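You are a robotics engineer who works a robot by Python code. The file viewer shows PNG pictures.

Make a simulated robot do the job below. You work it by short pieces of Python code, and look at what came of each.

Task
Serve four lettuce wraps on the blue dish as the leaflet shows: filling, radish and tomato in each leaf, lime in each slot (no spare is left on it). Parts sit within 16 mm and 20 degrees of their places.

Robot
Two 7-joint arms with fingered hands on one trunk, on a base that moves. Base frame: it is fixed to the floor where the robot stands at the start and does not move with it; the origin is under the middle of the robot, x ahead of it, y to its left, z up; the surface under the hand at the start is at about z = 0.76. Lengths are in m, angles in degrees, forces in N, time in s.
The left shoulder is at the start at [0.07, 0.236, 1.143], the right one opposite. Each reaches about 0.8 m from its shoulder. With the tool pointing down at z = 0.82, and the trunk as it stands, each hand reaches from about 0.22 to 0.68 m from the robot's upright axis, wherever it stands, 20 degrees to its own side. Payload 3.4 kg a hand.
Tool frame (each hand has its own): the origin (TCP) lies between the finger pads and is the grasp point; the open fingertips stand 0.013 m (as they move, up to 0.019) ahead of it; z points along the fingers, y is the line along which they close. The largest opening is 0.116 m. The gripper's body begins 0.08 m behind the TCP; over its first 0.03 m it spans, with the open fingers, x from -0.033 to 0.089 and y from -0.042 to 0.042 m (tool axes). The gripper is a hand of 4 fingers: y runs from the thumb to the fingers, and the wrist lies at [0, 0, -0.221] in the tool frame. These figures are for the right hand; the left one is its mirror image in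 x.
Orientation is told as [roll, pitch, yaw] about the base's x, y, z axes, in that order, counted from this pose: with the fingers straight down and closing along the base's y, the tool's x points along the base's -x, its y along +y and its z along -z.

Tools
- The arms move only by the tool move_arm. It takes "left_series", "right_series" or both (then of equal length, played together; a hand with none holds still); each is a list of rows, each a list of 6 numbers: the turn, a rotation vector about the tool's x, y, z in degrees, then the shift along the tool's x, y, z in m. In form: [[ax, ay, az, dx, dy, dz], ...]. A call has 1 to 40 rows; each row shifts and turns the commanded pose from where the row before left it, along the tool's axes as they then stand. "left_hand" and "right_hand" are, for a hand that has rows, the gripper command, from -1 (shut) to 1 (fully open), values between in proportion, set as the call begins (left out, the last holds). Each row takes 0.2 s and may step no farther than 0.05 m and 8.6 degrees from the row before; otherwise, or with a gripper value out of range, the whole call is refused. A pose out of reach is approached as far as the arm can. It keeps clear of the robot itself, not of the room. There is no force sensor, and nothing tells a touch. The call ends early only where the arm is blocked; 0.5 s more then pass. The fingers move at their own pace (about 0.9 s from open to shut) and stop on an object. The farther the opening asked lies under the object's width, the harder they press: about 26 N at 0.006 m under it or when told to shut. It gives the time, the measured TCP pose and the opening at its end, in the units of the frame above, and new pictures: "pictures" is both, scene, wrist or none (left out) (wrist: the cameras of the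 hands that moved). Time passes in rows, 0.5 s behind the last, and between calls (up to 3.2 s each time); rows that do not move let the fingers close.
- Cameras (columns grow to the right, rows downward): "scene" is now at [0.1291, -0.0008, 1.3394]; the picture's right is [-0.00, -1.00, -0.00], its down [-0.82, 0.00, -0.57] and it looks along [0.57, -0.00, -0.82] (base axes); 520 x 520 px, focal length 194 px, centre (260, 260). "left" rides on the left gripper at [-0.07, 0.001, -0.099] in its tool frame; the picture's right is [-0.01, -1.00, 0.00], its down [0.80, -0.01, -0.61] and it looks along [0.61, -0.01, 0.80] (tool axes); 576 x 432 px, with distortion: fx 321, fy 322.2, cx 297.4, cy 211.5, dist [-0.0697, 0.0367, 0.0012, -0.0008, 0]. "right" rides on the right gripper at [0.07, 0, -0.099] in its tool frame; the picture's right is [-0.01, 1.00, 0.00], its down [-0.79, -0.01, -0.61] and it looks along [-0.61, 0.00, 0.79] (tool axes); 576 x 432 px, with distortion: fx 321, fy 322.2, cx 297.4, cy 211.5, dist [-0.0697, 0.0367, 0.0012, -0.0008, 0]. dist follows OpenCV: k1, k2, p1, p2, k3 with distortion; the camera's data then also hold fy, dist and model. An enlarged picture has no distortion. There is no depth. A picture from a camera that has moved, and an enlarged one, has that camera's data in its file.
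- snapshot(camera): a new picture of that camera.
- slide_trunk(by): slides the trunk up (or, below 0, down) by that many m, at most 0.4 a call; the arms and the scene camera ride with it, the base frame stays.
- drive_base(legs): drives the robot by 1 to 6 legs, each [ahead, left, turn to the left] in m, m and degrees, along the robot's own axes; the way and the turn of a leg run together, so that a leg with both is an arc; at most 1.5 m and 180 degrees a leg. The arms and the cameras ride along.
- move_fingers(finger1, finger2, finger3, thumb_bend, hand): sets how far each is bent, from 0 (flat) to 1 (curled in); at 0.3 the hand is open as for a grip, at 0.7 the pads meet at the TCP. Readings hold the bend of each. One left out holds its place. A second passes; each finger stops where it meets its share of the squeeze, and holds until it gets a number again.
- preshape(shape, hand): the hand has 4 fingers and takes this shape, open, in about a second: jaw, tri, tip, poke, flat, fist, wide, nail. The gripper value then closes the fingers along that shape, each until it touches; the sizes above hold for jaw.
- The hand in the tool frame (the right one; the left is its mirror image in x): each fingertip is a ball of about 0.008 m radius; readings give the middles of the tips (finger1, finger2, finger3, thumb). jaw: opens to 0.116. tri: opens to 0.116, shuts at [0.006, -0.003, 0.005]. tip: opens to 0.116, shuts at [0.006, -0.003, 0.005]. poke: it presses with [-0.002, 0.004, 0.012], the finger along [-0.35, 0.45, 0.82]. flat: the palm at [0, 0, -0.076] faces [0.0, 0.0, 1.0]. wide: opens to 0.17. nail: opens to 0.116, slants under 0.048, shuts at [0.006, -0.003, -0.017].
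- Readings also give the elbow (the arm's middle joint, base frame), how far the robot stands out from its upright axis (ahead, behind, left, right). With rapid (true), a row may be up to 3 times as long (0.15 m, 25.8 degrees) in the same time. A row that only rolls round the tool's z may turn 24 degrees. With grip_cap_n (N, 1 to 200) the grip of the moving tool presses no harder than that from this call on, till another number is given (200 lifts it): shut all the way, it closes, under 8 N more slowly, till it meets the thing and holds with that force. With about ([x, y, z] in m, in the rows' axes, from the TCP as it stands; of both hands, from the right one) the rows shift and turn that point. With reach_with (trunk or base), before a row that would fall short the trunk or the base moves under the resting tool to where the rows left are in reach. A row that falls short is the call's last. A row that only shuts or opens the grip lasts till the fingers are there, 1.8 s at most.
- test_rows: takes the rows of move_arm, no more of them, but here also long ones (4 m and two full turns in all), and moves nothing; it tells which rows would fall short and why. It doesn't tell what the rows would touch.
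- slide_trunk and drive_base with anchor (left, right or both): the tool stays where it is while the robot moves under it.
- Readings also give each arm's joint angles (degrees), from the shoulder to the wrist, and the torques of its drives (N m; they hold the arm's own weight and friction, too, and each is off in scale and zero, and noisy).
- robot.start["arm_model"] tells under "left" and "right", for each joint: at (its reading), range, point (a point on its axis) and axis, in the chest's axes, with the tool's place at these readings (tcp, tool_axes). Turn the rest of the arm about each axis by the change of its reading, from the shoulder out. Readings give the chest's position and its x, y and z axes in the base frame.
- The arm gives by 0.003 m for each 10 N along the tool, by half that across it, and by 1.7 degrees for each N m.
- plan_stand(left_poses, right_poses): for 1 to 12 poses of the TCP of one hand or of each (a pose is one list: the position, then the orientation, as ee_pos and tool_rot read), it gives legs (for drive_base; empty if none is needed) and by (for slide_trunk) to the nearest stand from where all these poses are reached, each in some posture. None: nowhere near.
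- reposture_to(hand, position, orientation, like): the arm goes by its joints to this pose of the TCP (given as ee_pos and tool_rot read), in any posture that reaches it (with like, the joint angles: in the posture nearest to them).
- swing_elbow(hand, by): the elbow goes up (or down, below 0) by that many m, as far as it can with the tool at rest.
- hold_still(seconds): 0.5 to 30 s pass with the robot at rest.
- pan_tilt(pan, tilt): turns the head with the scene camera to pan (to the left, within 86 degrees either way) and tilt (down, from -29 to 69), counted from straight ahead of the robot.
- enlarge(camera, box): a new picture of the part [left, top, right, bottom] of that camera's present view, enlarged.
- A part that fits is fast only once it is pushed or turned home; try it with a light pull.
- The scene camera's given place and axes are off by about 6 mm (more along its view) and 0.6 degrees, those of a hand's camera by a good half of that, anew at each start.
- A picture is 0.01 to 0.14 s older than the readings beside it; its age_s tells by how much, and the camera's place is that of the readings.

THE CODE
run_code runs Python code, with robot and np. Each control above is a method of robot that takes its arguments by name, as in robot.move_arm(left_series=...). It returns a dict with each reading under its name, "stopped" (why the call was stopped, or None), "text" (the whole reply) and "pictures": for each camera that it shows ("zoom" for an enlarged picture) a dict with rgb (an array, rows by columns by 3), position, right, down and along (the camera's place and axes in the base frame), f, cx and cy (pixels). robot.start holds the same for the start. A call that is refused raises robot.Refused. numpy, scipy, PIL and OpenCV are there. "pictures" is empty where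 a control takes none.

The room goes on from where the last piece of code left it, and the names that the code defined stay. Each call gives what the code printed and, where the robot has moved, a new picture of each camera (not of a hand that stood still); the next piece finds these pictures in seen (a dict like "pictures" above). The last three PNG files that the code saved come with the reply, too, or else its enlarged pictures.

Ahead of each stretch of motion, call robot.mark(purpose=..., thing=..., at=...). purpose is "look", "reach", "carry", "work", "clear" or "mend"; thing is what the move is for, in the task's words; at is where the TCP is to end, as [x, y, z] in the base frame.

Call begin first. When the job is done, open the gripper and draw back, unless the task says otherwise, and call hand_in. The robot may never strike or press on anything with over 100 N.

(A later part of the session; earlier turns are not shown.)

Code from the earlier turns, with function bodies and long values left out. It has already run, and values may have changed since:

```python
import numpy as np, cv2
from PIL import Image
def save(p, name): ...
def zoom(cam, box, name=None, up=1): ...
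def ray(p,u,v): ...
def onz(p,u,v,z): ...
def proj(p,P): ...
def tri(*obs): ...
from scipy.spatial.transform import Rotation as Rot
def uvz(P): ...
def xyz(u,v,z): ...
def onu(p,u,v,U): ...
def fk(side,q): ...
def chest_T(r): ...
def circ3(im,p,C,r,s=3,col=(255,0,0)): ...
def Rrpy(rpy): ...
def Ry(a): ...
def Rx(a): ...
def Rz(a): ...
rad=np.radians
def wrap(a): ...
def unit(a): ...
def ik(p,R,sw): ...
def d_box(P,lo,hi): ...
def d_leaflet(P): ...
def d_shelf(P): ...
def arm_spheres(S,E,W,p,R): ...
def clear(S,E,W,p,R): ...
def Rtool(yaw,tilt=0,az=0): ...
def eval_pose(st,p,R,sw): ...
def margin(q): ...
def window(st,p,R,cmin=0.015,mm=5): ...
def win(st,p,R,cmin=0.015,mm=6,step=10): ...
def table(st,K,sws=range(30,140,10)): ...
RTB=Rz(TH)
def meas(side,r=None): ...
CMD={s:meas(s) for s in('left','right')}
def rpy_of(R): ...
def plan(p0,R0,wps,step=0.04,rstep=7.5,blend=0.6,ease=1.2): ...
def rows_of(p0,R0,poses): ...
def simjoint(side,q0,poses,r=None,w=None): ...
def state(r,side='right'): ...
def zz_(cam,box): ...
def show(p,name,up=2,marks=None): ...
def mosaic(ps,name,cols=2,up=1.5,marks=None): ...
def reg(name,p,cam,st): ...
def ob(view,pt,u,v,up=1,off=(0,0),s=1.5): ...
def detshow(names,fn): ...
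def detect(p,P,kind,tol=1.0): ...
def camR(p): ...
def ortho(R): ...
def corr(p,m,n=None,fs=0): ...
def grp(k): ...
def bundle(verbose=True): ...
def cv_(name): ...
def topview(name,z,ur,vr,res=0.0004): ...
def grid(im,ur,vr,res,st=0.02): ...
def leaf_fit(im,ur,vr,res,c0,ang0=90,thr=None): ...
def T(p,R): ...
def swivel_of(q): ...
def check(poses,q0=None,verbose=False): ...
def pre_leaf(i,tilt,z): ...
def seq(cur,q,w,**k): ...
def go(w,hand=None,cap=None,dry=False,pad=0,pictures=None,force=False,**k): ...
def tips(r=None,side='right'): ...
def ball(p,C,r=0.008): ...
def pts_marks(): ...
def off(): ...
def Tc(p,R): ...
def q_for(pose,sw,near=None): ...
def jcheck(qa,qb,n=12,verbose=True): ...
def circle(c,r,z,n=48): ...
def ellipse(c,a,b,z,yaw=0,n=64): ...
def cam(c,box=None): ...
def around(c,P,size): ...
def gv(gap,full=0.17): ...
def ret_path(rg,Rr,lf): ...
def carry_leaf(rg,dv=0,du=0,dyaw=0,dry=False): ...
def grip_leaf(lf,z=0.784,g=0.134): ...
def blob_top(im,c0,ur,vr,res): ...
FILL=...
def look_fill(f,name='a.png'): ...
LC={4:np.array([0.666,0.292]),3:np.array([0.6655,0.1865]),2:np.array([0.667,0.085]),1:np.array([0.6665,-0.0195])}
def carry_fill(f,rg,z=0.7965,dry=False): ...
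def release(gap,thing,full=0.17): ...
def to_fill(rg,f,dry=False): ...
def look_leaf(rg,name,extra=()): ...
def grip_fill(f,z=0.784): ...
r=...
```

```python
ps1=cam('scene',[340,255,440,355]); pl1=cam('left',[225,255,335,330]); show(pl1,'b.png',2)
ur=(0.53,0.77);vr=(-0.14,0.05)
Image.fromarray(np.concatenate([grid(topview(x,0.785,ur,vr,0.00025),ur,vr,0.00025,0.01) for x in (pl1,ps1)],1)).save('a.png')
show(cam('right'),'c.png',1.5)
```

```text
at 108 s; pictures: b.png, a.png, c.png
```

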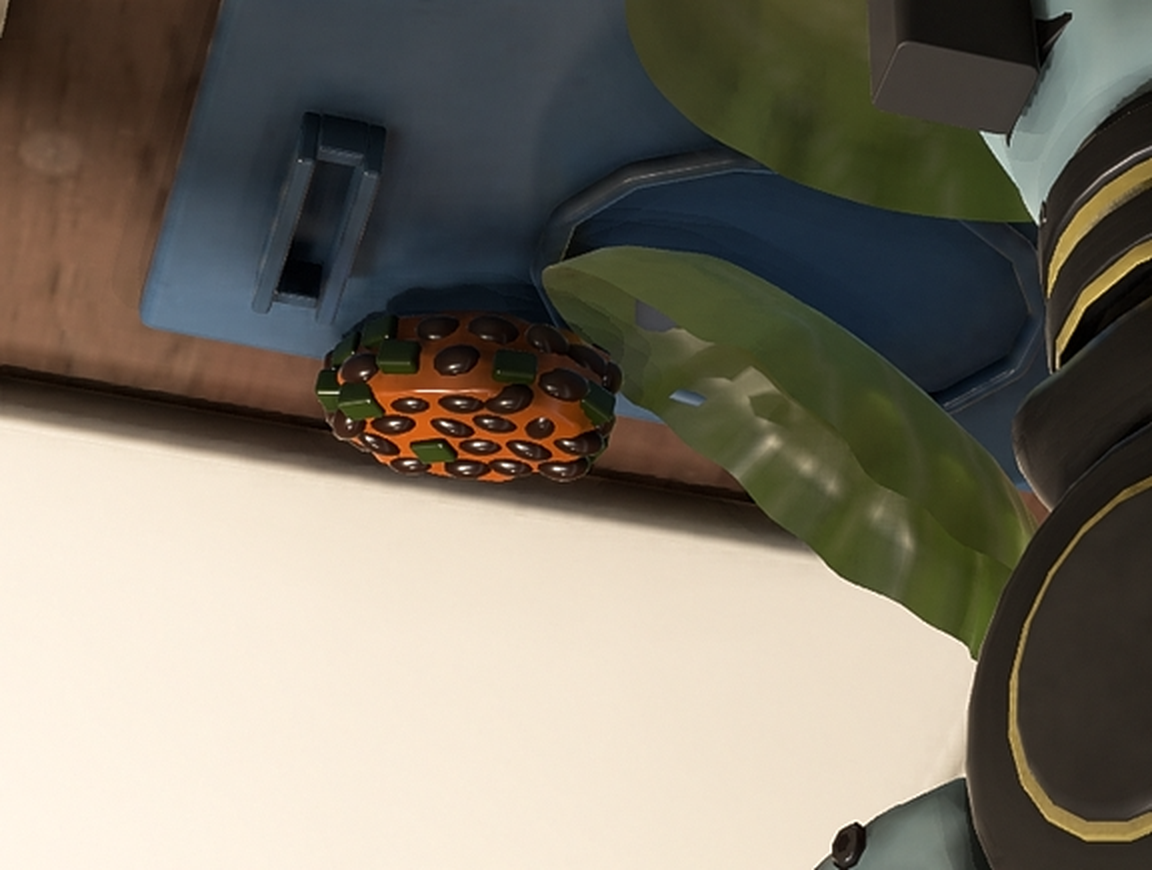

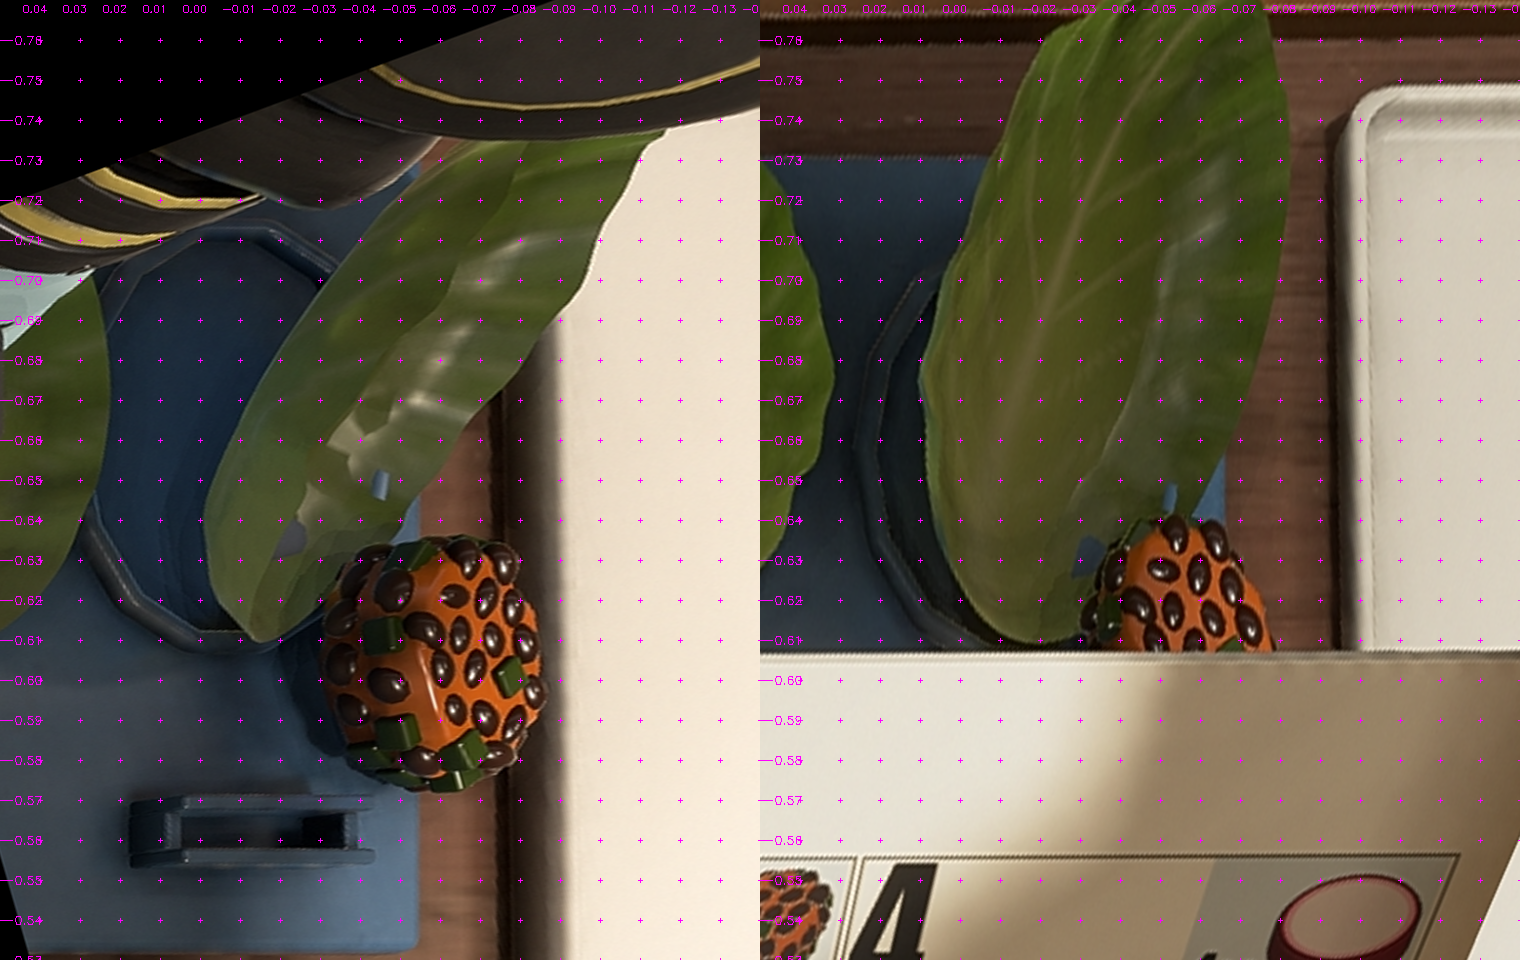

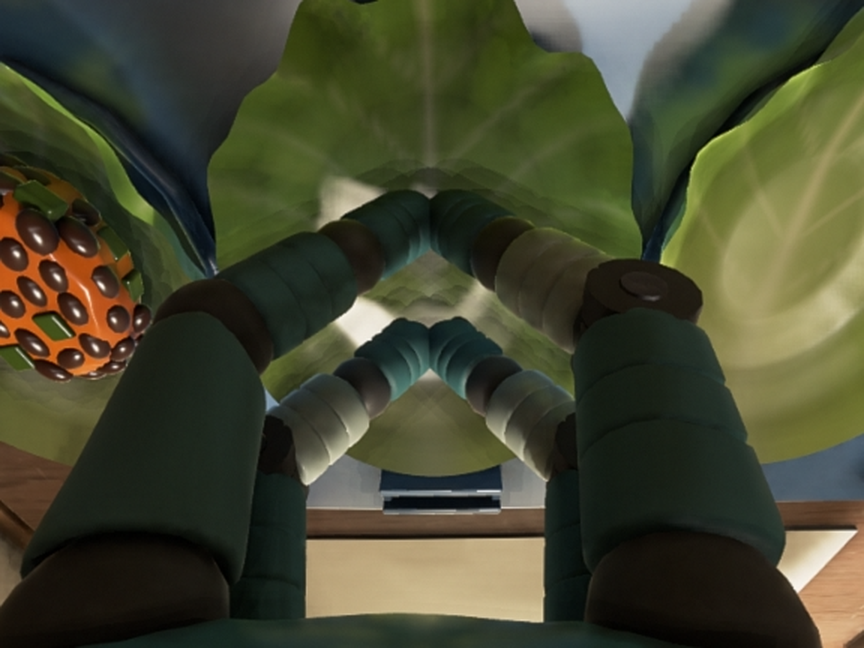

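```python
R0=Rtool(-180); R1=Rtool(-160)
w=[(*T((0.662,0.187,0.82),R0),0.025),T((0.59,0.13,0.85),R0),T((0.575,-0.02,0.85),R1),(*T((0.598,-0.062,0.832),R1),0.025)]
robot.mark(purpose='mend',thing='filling that fell on the dish edge',at=list(xyz(0.604,-0.06,0.785)))
r=go(w,hand=gv(0.046),cap=200,blend=0.45)
pr=cam('right',[150,30,430,260]); show(pr,'a.png',2)
pl1=cam('left',[225,235,365,340]); show(pl1,'b.png',2)
ur=(0.55,0.68);vr=(-0.11,0.01)
Image.fromarray(np.concatenate([grid(topview(pr,z,ur,vr,0.00017),ur,vr,0.00017,0.01) for z in (0.78,0.789)],1)).save('c.png')
```

```text
rows 11 min leaflet 76 mm (row 0), shelf 16 mm (row 1), joint margin 6; end swivel 110 [ 55.  90. -89. 109.  77. -58. 126.]
t 110.5 stopped None | tcp uvz [ 0.598  -0.0598  0.8349] rpy [-0.2, -0.1, -153.1] gap 0.0453 q [52.8, 89.9, -86.7, 109.3, 77.5, -58.1, 126.1] elbow [ 0.4314 -0.2572  1.222 ] chest [0.0612, 0.1278, 1.2395]
   cmd-meas mm [ 0.  -2.2 -2.9] deg [-0.13 -0.18  0.1 ]
   swivel 109
at 111 s; pictures: scene, right, a.png, b.png, c.png
```

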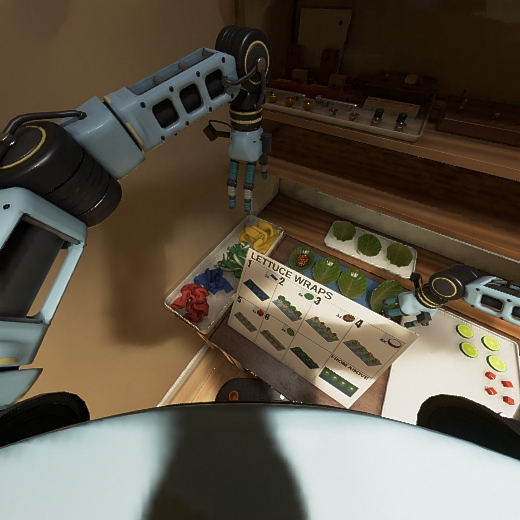

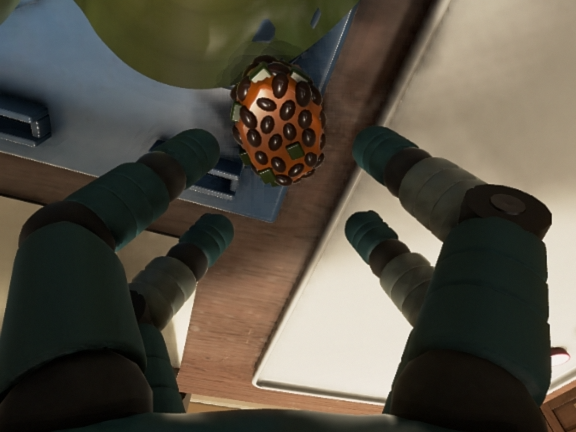

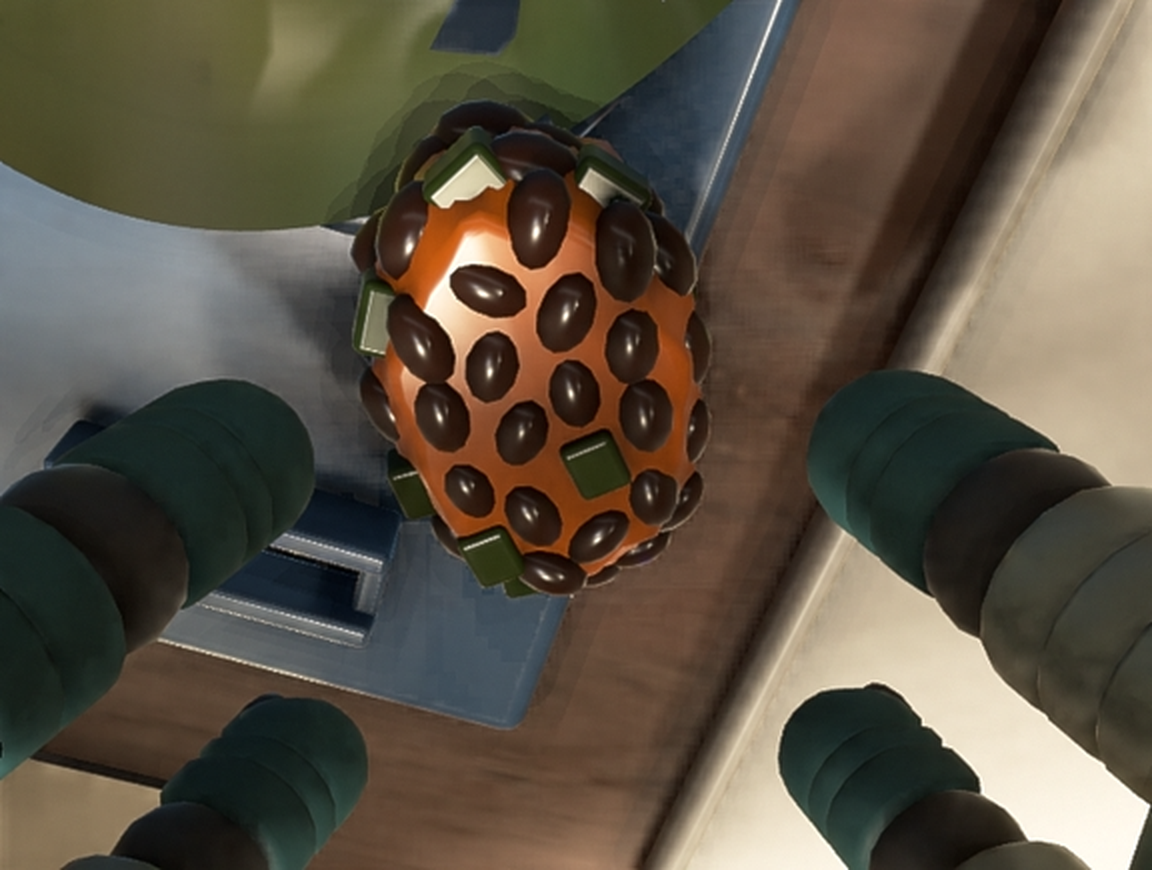

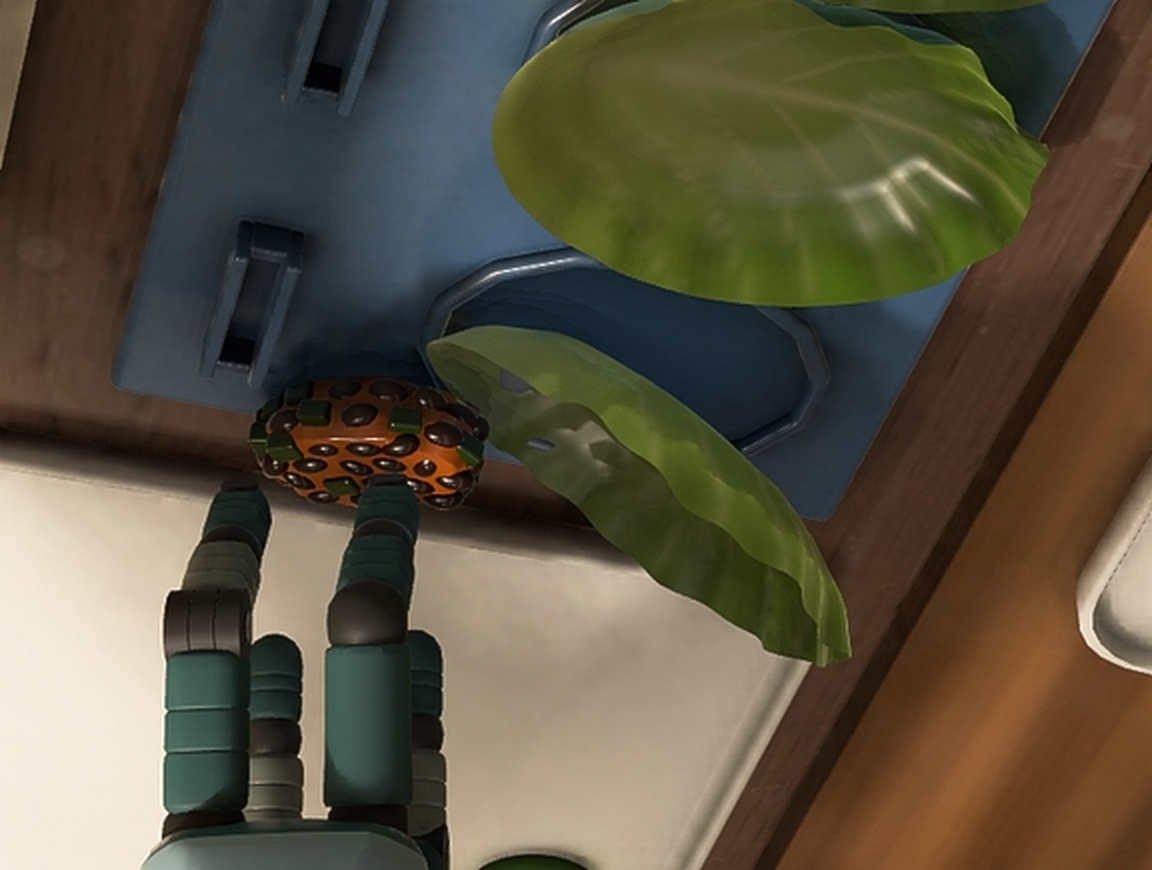

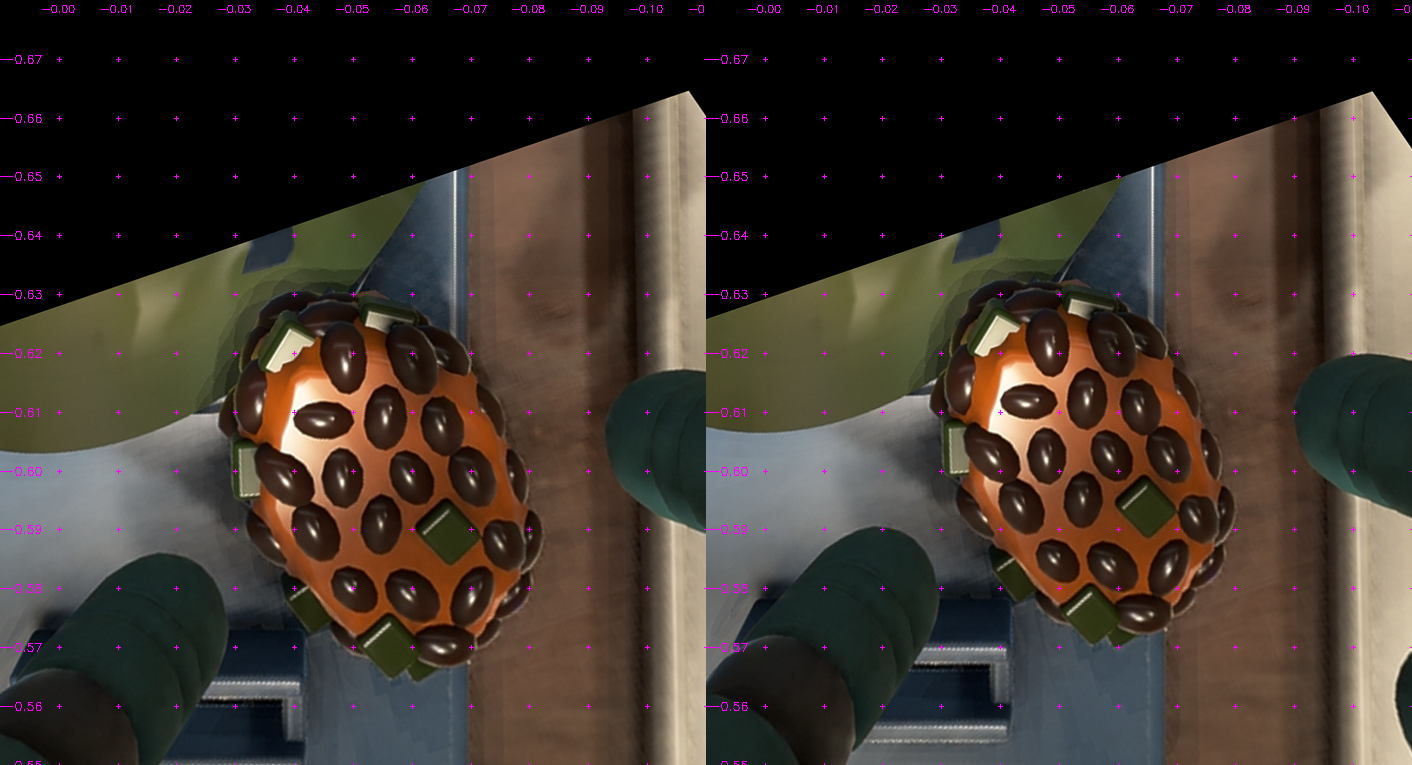

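```python
feat={'top':((597,463),(343,487)),'sideN':((408,487),(313,412)),'sideF':((372,318),(405,420)),'end':((465,175),(467,452)),'nearend':((492,557),(283,445))}
FP={}
for k,(a,b) in feat.items():
    P,e=tri((pr,a[0]/2,a[1]/2),(pl1,b[0]/2,b[1]/2)); FP[k]=uvz(P); print(k,FP[k],e)
# the same pieces on an undisturbed filling (no. 4 on the tray)
ref={'top':((222,237),(1046,455)),'nearend':((128,143),(1014,493))}
p4=cv_('4r_a'); pl4=cv_('4l_hand')
show(cv_('6r_fill'),'a.png',2); show(cv_('4r_a'),'b.png',2); show(cv_('5l_tray'),'c.png',2)
```

```text
top [ 0.5984 -0.0633  0.7967] [0.0005, 0.0005]
sideN [ 0.5848 -0.0413  0.7919] [0.0006, 0.0006]
sideF [ 0.6077 -0.0323  0.7965] [0.0007, 0.0007]
end [ 0.6266 -0.0388  0.7976] [0.0004, 0.0004]
nearend [ 0.5796 -0.0545  0.794 ] [0.0009, 0.0009]
at 111 s; pictures: a.png, b.png, c.png
```

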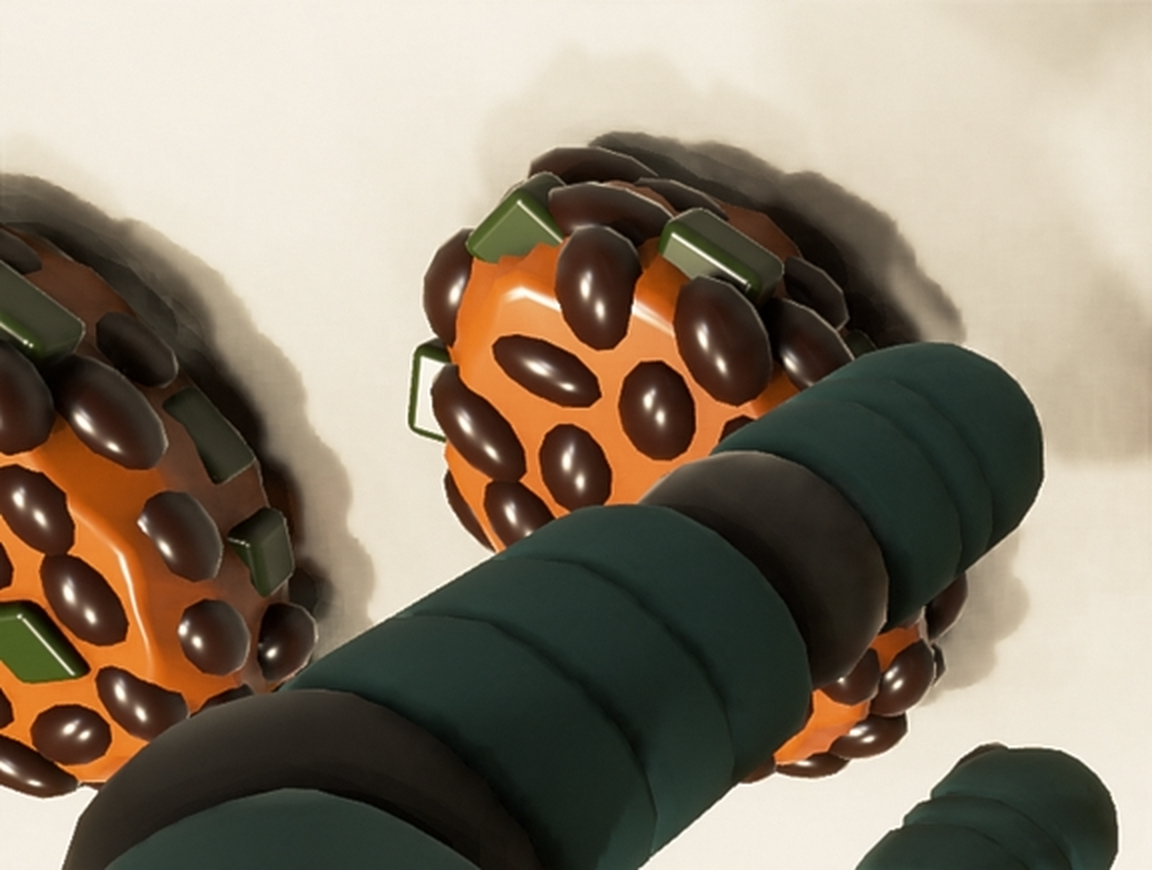

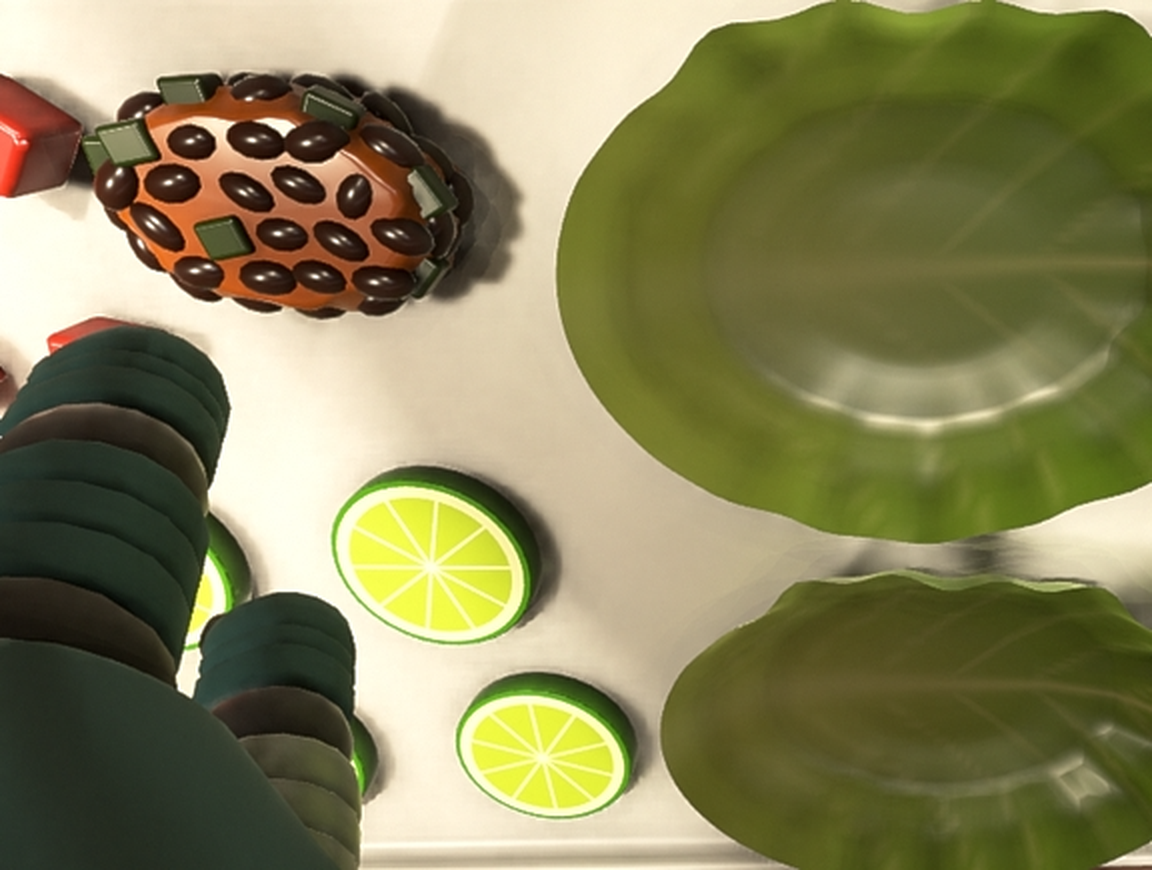

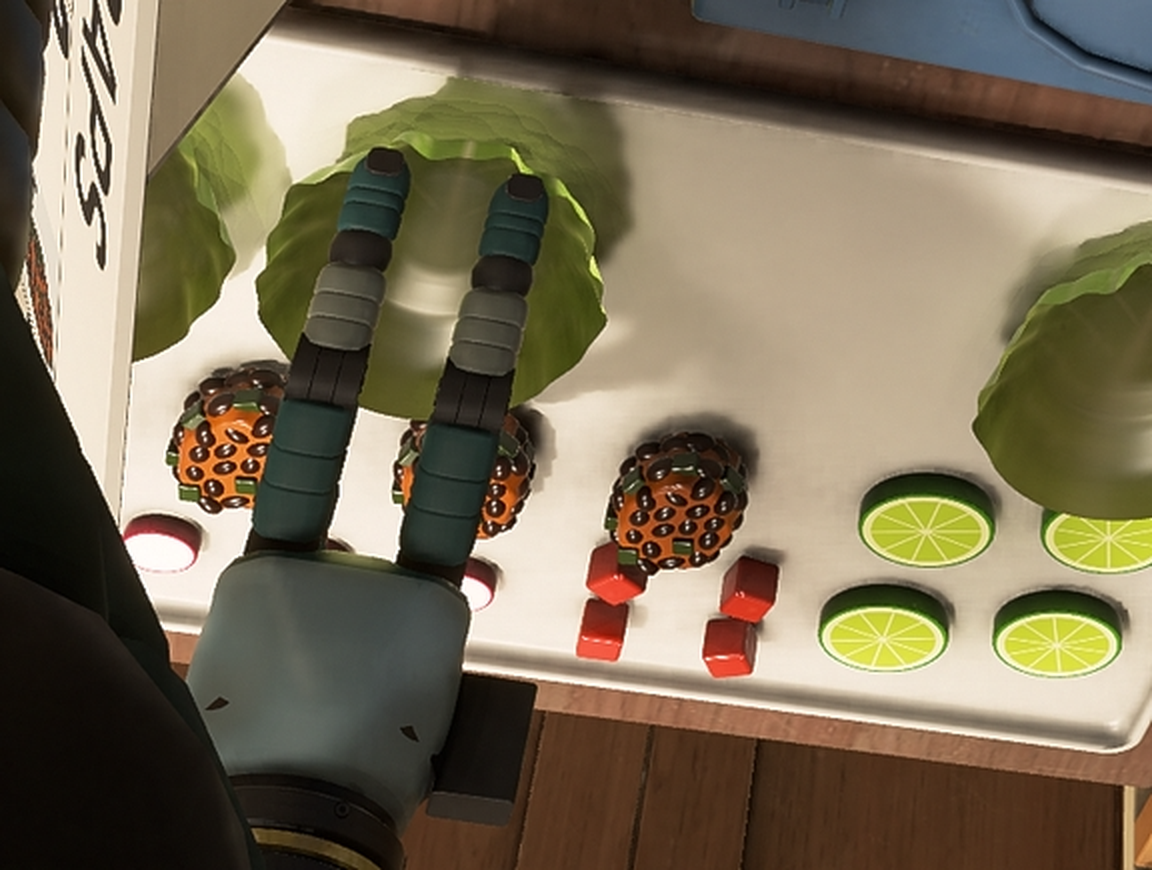

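```python
ref={'top':((222,237),(683,548)),'nearend':((128,143),(628,559)),'sideN':((185,89),(611,521)),'sideF':((330,107),(630,484)),'end':((432,192),(683,462))}
FM={}
for k,(a,b) in ref.items():
    P,e=tri((cv_('4r_a'),a[0]/2,a[1]/2),(cv_('5l_tray'),b[0]/2,b[1]/2)); FM[k]=Rz(rad(-91))@(uvz(P)-np.array([0.5698,-0.303,0.768])); print(k,FM[k],e)
A_=np.array([FM[k] for k in FM]);B_=np.array([FP[k] for k in FM])
rot,rms=Rot.align_vectors(B_-B_.mean(0),A_-A_.mean(0)); Rm=rot.as_matrix(); t=B_.mean(0)-Rm@A_.mean(0)
print('euler',rot.as_euler('xyz',degrees=True),rms,'bottom centre',t,'mid',t+Rm@[0,0,0.009])
for sx in(1,-1):
    for sy in (1,-1): print(sx,sy,'contact',t+Rm@[0.019*sx,0.0235*sy,0.009],'open',t+Rm@[0.019*sx,0.029*sy,0.009])
```

```text
top [-0.007  -0.005   0.0229] [0.001, 0.001]
nearend [-0.0149  0.0115  0.025 ] [0.0008, 0.0008]
sideN [-0.0072  0.0191  0.0173] [0.0005, 0.0005]
sideF [0.0171 0.0159 0.0178] [0.0001, 0.0001]
end [0.029  0.0009 0.0147] [0.0001, 0.0001]
euler [  0.0277 -15.2955  31.8393] 0.003955928365359458 bottom centre [ 0.6055 -0.0522  0.7756] mid [ 0.6034 -0.0535  0.7843]
1 1 contact [ 0.6066 -0.0239  0.7893] open [ 0.6037 -0.0192  0.7893]
1 -1 contact [ 0.6314 -0.0638  0.7893] open [ 0.6343 -0.0685  0.7893]
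-1 1 contact [ 0.5755 -0.0432  0.7793] open [ 0.5726 -0.0385  0.7793]
-1 -1 contact [ 0.6003 -0.0831  0.7792] open [ 0.6032 -0.0878  0.7792]
at 111 s; pictures: none, as the robot has not moved
```

```python
Rm_=Rtool(-171,10,15)
w=[(*Tc((0.6035,-0.0535,0.808),Rm_),0.02),(*Tc((0.6045,-0.0532,0.7885),Rm_),0.012)]
r=go(w,hand=gv(0.053),cap=200,blend=0.4); print([uvz(t) for t in tips()])
show(cam('right',[150,30,430,290]),'a.png',1.7); show(cam('left',[225,235,365,340]),'b.png',1.7)
```

```text
rows 6 min leaflet 74 mm (row 5), shelf 67 mm (row 0), joint margin 22; end swivel 115 [ 48.  86. -92. 108.  60. -43. 150.]
t 112.2 stopped None | tcp uvz [ 0.6043 -0.0519  0.7874] rpy [-1.4, 9.9, -164.2] gap 0.0524 q [47.1, 86.8, -90.6, 108.4, 60.4, -43.4, 149.8] elbow [ 0.4349 -0.2496  1.2078] chest [0.0588, 0.1278, 1.2397]
   cmd-meas mm [ 0.3 -3.5 -1.8] deg [-0.31 -0.14  0.05]
   swivel 115
[array([ 0.6291, -0.0824,  0.7844]), array([ 0.5926, -0.0888,  0.7778]), array([ 0.5814, -0.021 ,  0.7793]), array([ 0.6187, -0.015 ,  0.7875])]
at 112 s; pictures: scene, right, a.png, b.png
```

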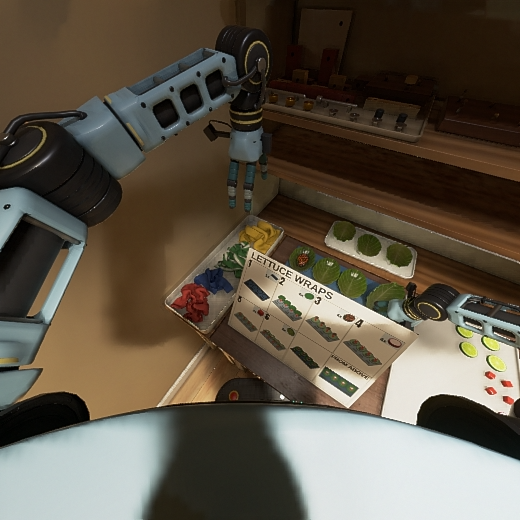

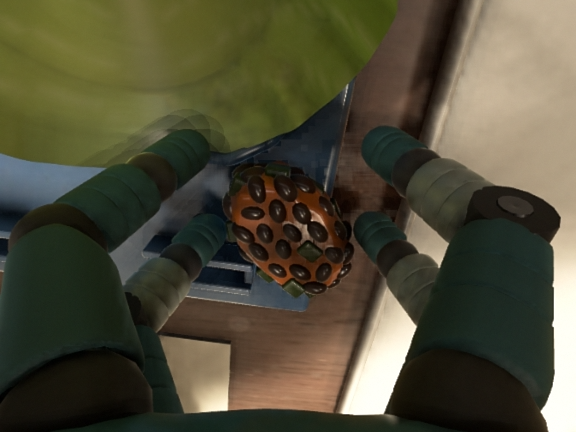

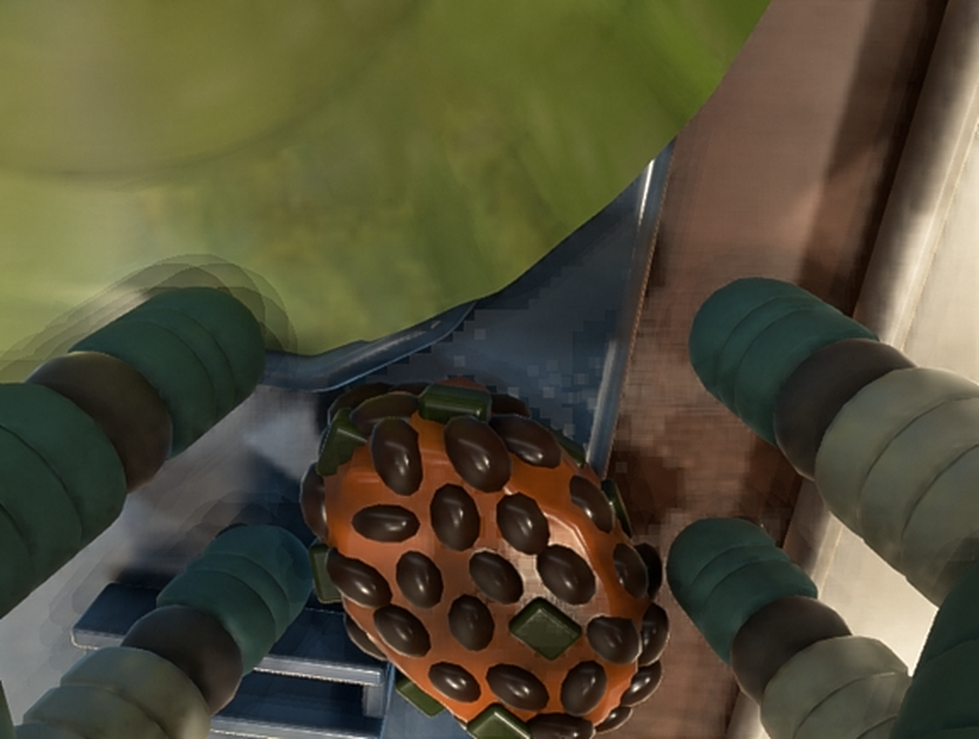

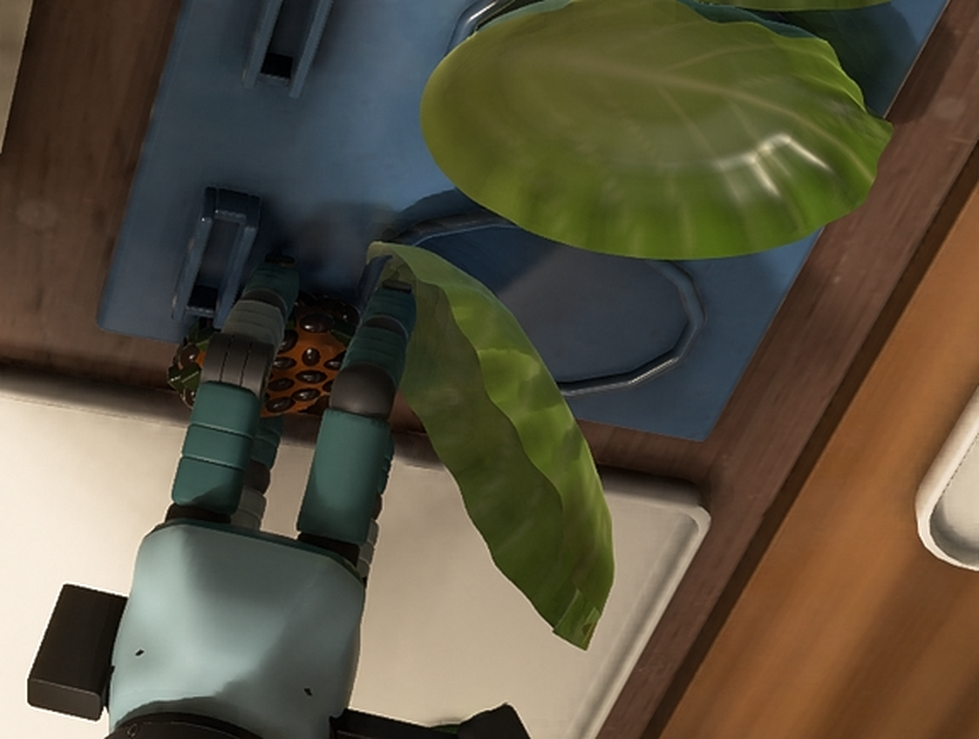

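```python
pr=cam('right',[130,110,420,340]); show(pr,'a.png',2)
pl1=cam('left',[235,255,315,315]); show(pl1,'b.png',2)
ur=(0.52,0.65);vr=(-0.115,0.005)
Image.fromarray(np.concatenate([grid(topview(pr,z,ur,vr,0.00017),ur,vr,0.00017,0.01) for z in (0.78,0.789)],1)).save('c.png')
```

```text
at 112 s; pictures: a.png, b.png, c.png
```

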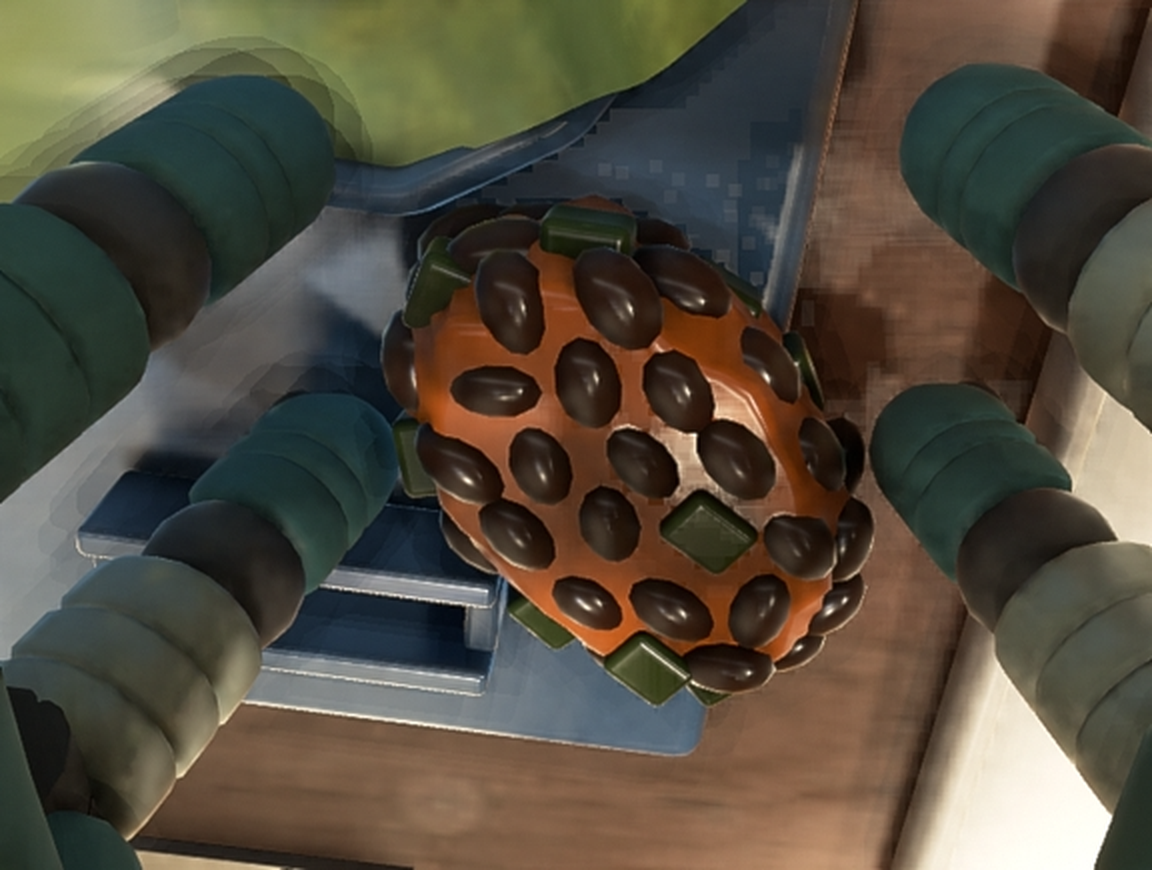

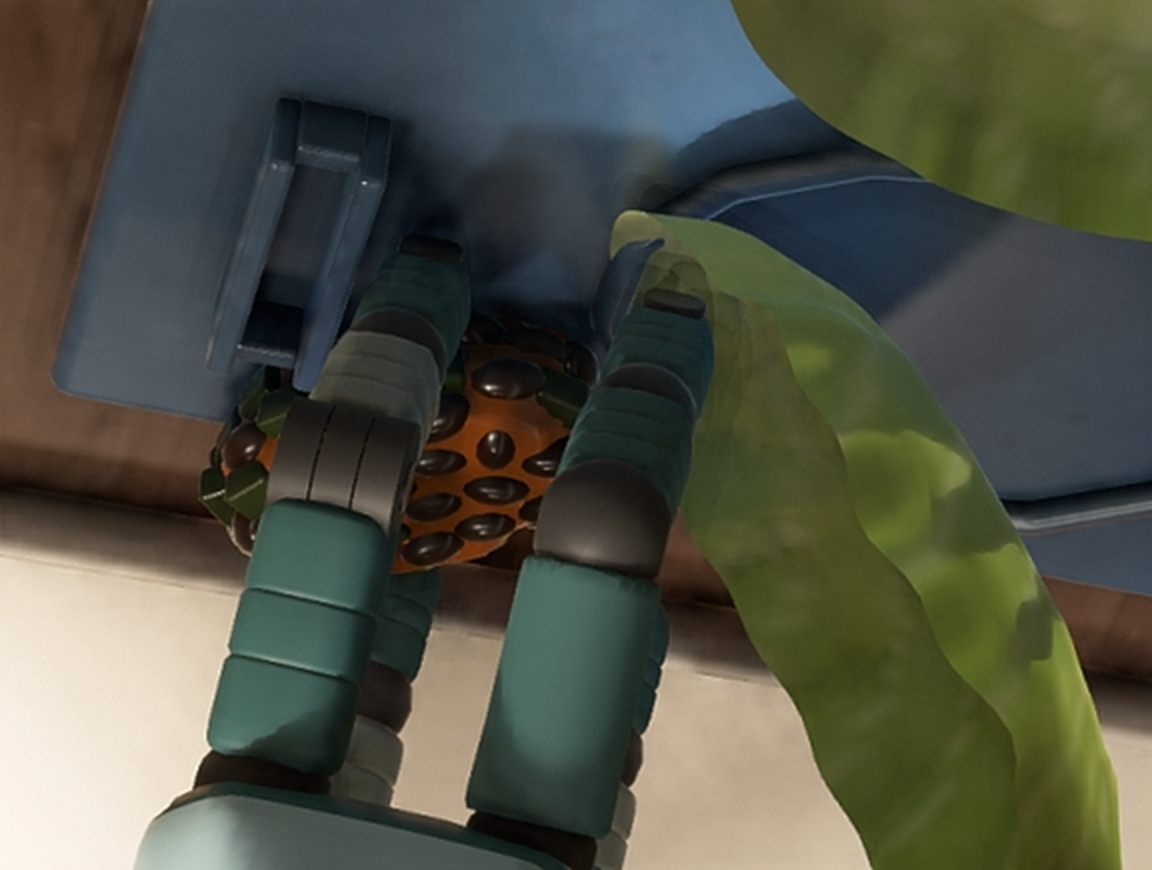

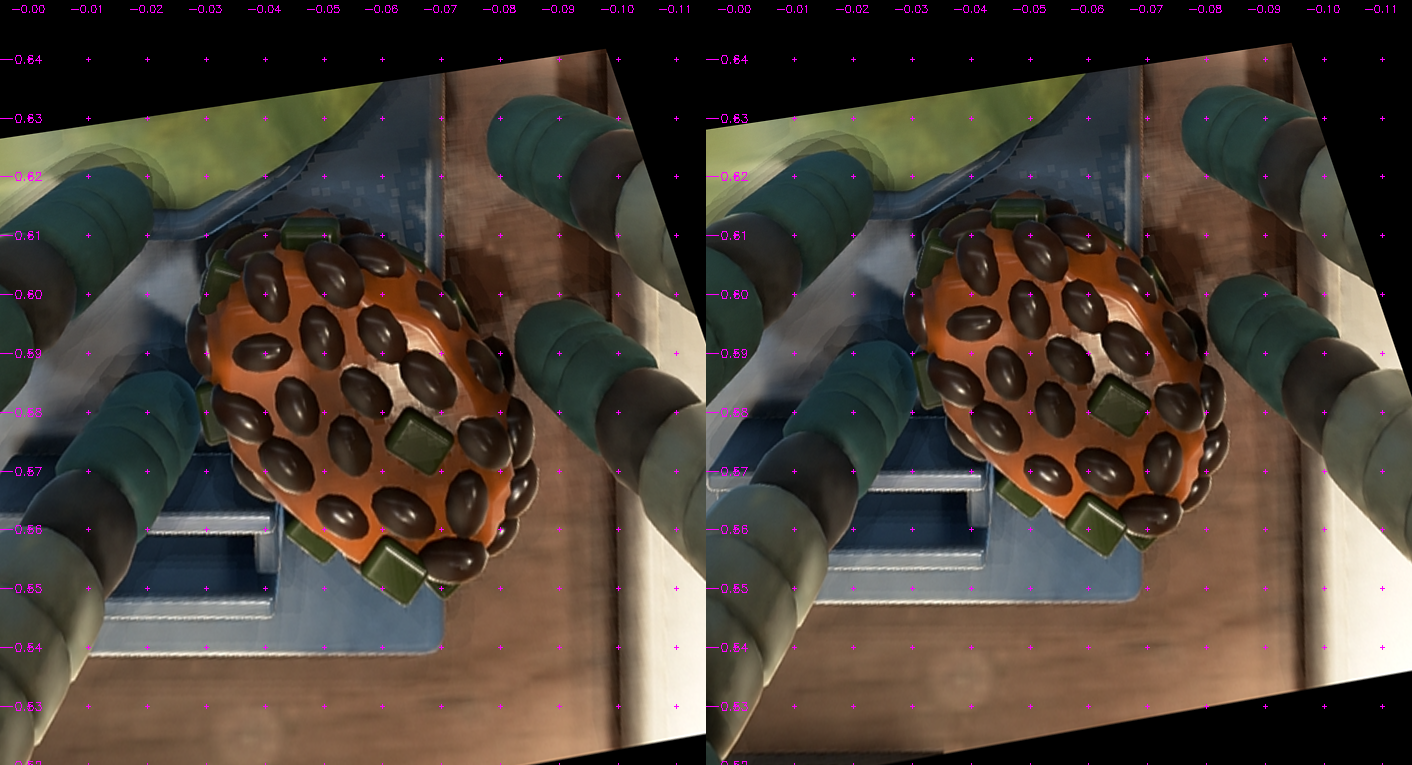

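```python
r=go([CMD['right']],cap=7,ease=0.01)
r=robot.move_fingers(finger2=0.7,finger3=0.7,hand='right'); state(r); print(r['right_bend'],r['right_fingertips'],[uvz(t) for t in tips()])
show(cam('right',[130,110,420,340]),'a.png',1.6); show(cam('left',[235,255,315,315]),'b.png',1.6)
```

```text
rows 1 min leaflet 74 mm (row 0), shelf 108 mm (row 0), joint margin 23; end swivel 115 [ 47.  86. -91. 107.  60. -43. 149.]
t 112.4 stopped None | tcp uvz [ 0.6045 -0.052   0.7872] rpy [-1.5, 9.8, -164.3] gap 0.0525 q [47.0, 86.9, -90.6, 108.4, 60.5, -43.2, 149.8] elbow [ 0.4338 -0.251   1.2107] chest [0.0591, 0.1277, 1.2396]
   cmd-meas mm [ 0.1 -3.4 -1.6] deg [-0.38 -0.26  0.13]
   swivel 115
t 113.8 stopped None | tcp uvz [ 0.6046 -0.0521  0.7874] rpy [-1.7, 9.6, -164.3] gap 0.0538 q [47.1, 86.8, -90.6, 108.3, 61.0, -43.3, 149.3] elbow [ 0.4348 -0.2516  1.2067] chest [0.0591, 0.1278, 1.2395]
   cmd-meas mm [-0.  -3.3 -1.8] deg [-0.52 -0.5   0.1 ]
[0.52, 0.54, 0.53, 0.52] [[0.0191, 0.0341, 0.0055], [-0.0199, 0.0294, 0.0069], [-0.0191, -0.0332, 0.0053], [0.0192, -0.0353, 0.0042]] [array([ 0.6294, -0.0826,  0.7842]), array([ 0.5909, -0.0837,  0.7764]), array([ 0.5816, -0.0218,  0.78  ]), array([ 0.6184, -0.0141,  0.7875])]
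at 114 s; pictures: scene, a.png, b.png
```

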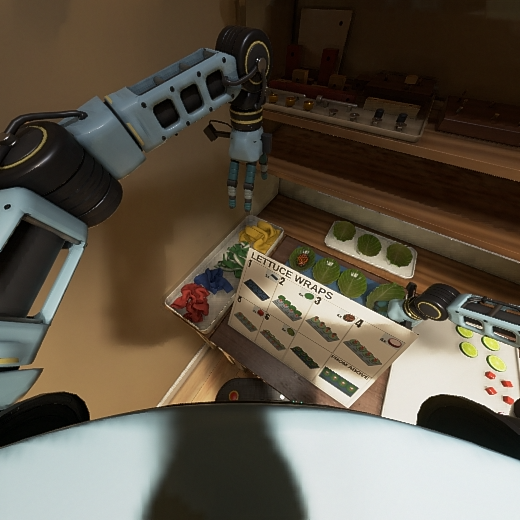

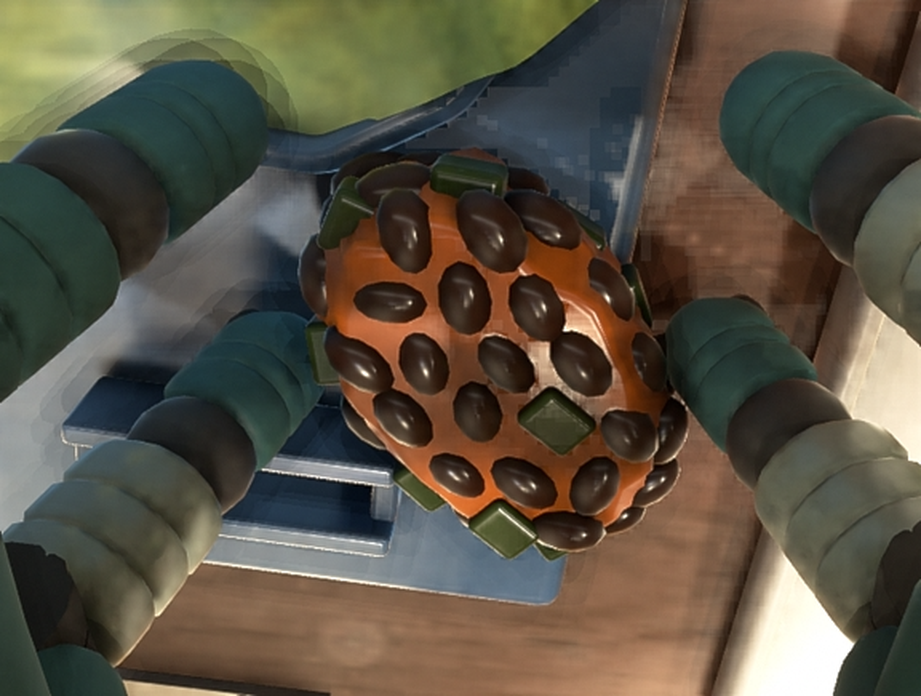

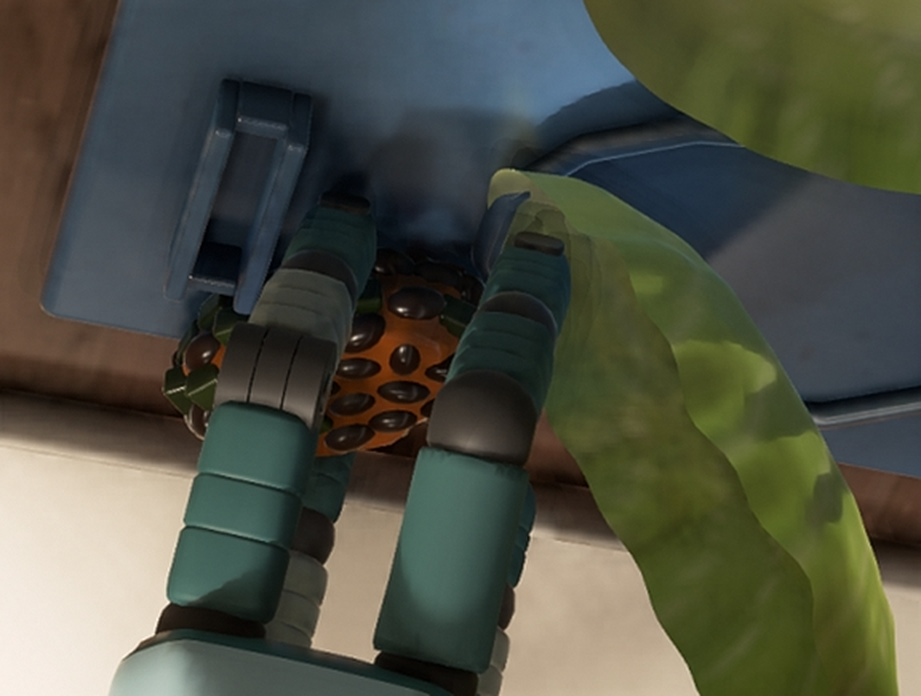

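```python
p0=uvz(CMD['right'][0])
r=go([T(p0+np.array([0,0,0.011]),Rm_)],step=0.006); print(r['right_bend'],r['right_fingertips'])
show(cam('right',[130,110,420,340]),'a.png',1.6); show(cam('left',[225,235,365,340]),'b.png',1.6)
```

```text
rows 4 min leaflet 74 mm (row 0), shelf 103 mm (row 3), joint margin 23; end swivel 114 [ 48.  88. -90. 109.  61. -45. 149.]
t 115.4 stopped None | tcp uvz [ 0.6057 -0.0531  0.7958] rpy [-1.1, 9.8, -164.1] gap 0.0537 q [47.5, 87.9, -89.9, 109.9, 60.7, -44.8, 149.6] elbow [ 0.4302 -0.2524  1.2157] chest [0.0621, 0.1255, 1.2405]
   cmd-meas mm [-1.2 -2.3  0.8] deg [-0.   -0.15  0.  ]
   swivel 114
[0.52, 0.55, 0.53, 0.53] [[0.0191, 0.0341, 0.0055], [-0.0192, 0.0281, 0.0075], [-0.0183, -0.032, 0.0062], [0.0191, -0.0348, 0.0052]]
at 115 s; pictures: scene, right, a.png, b.png
```

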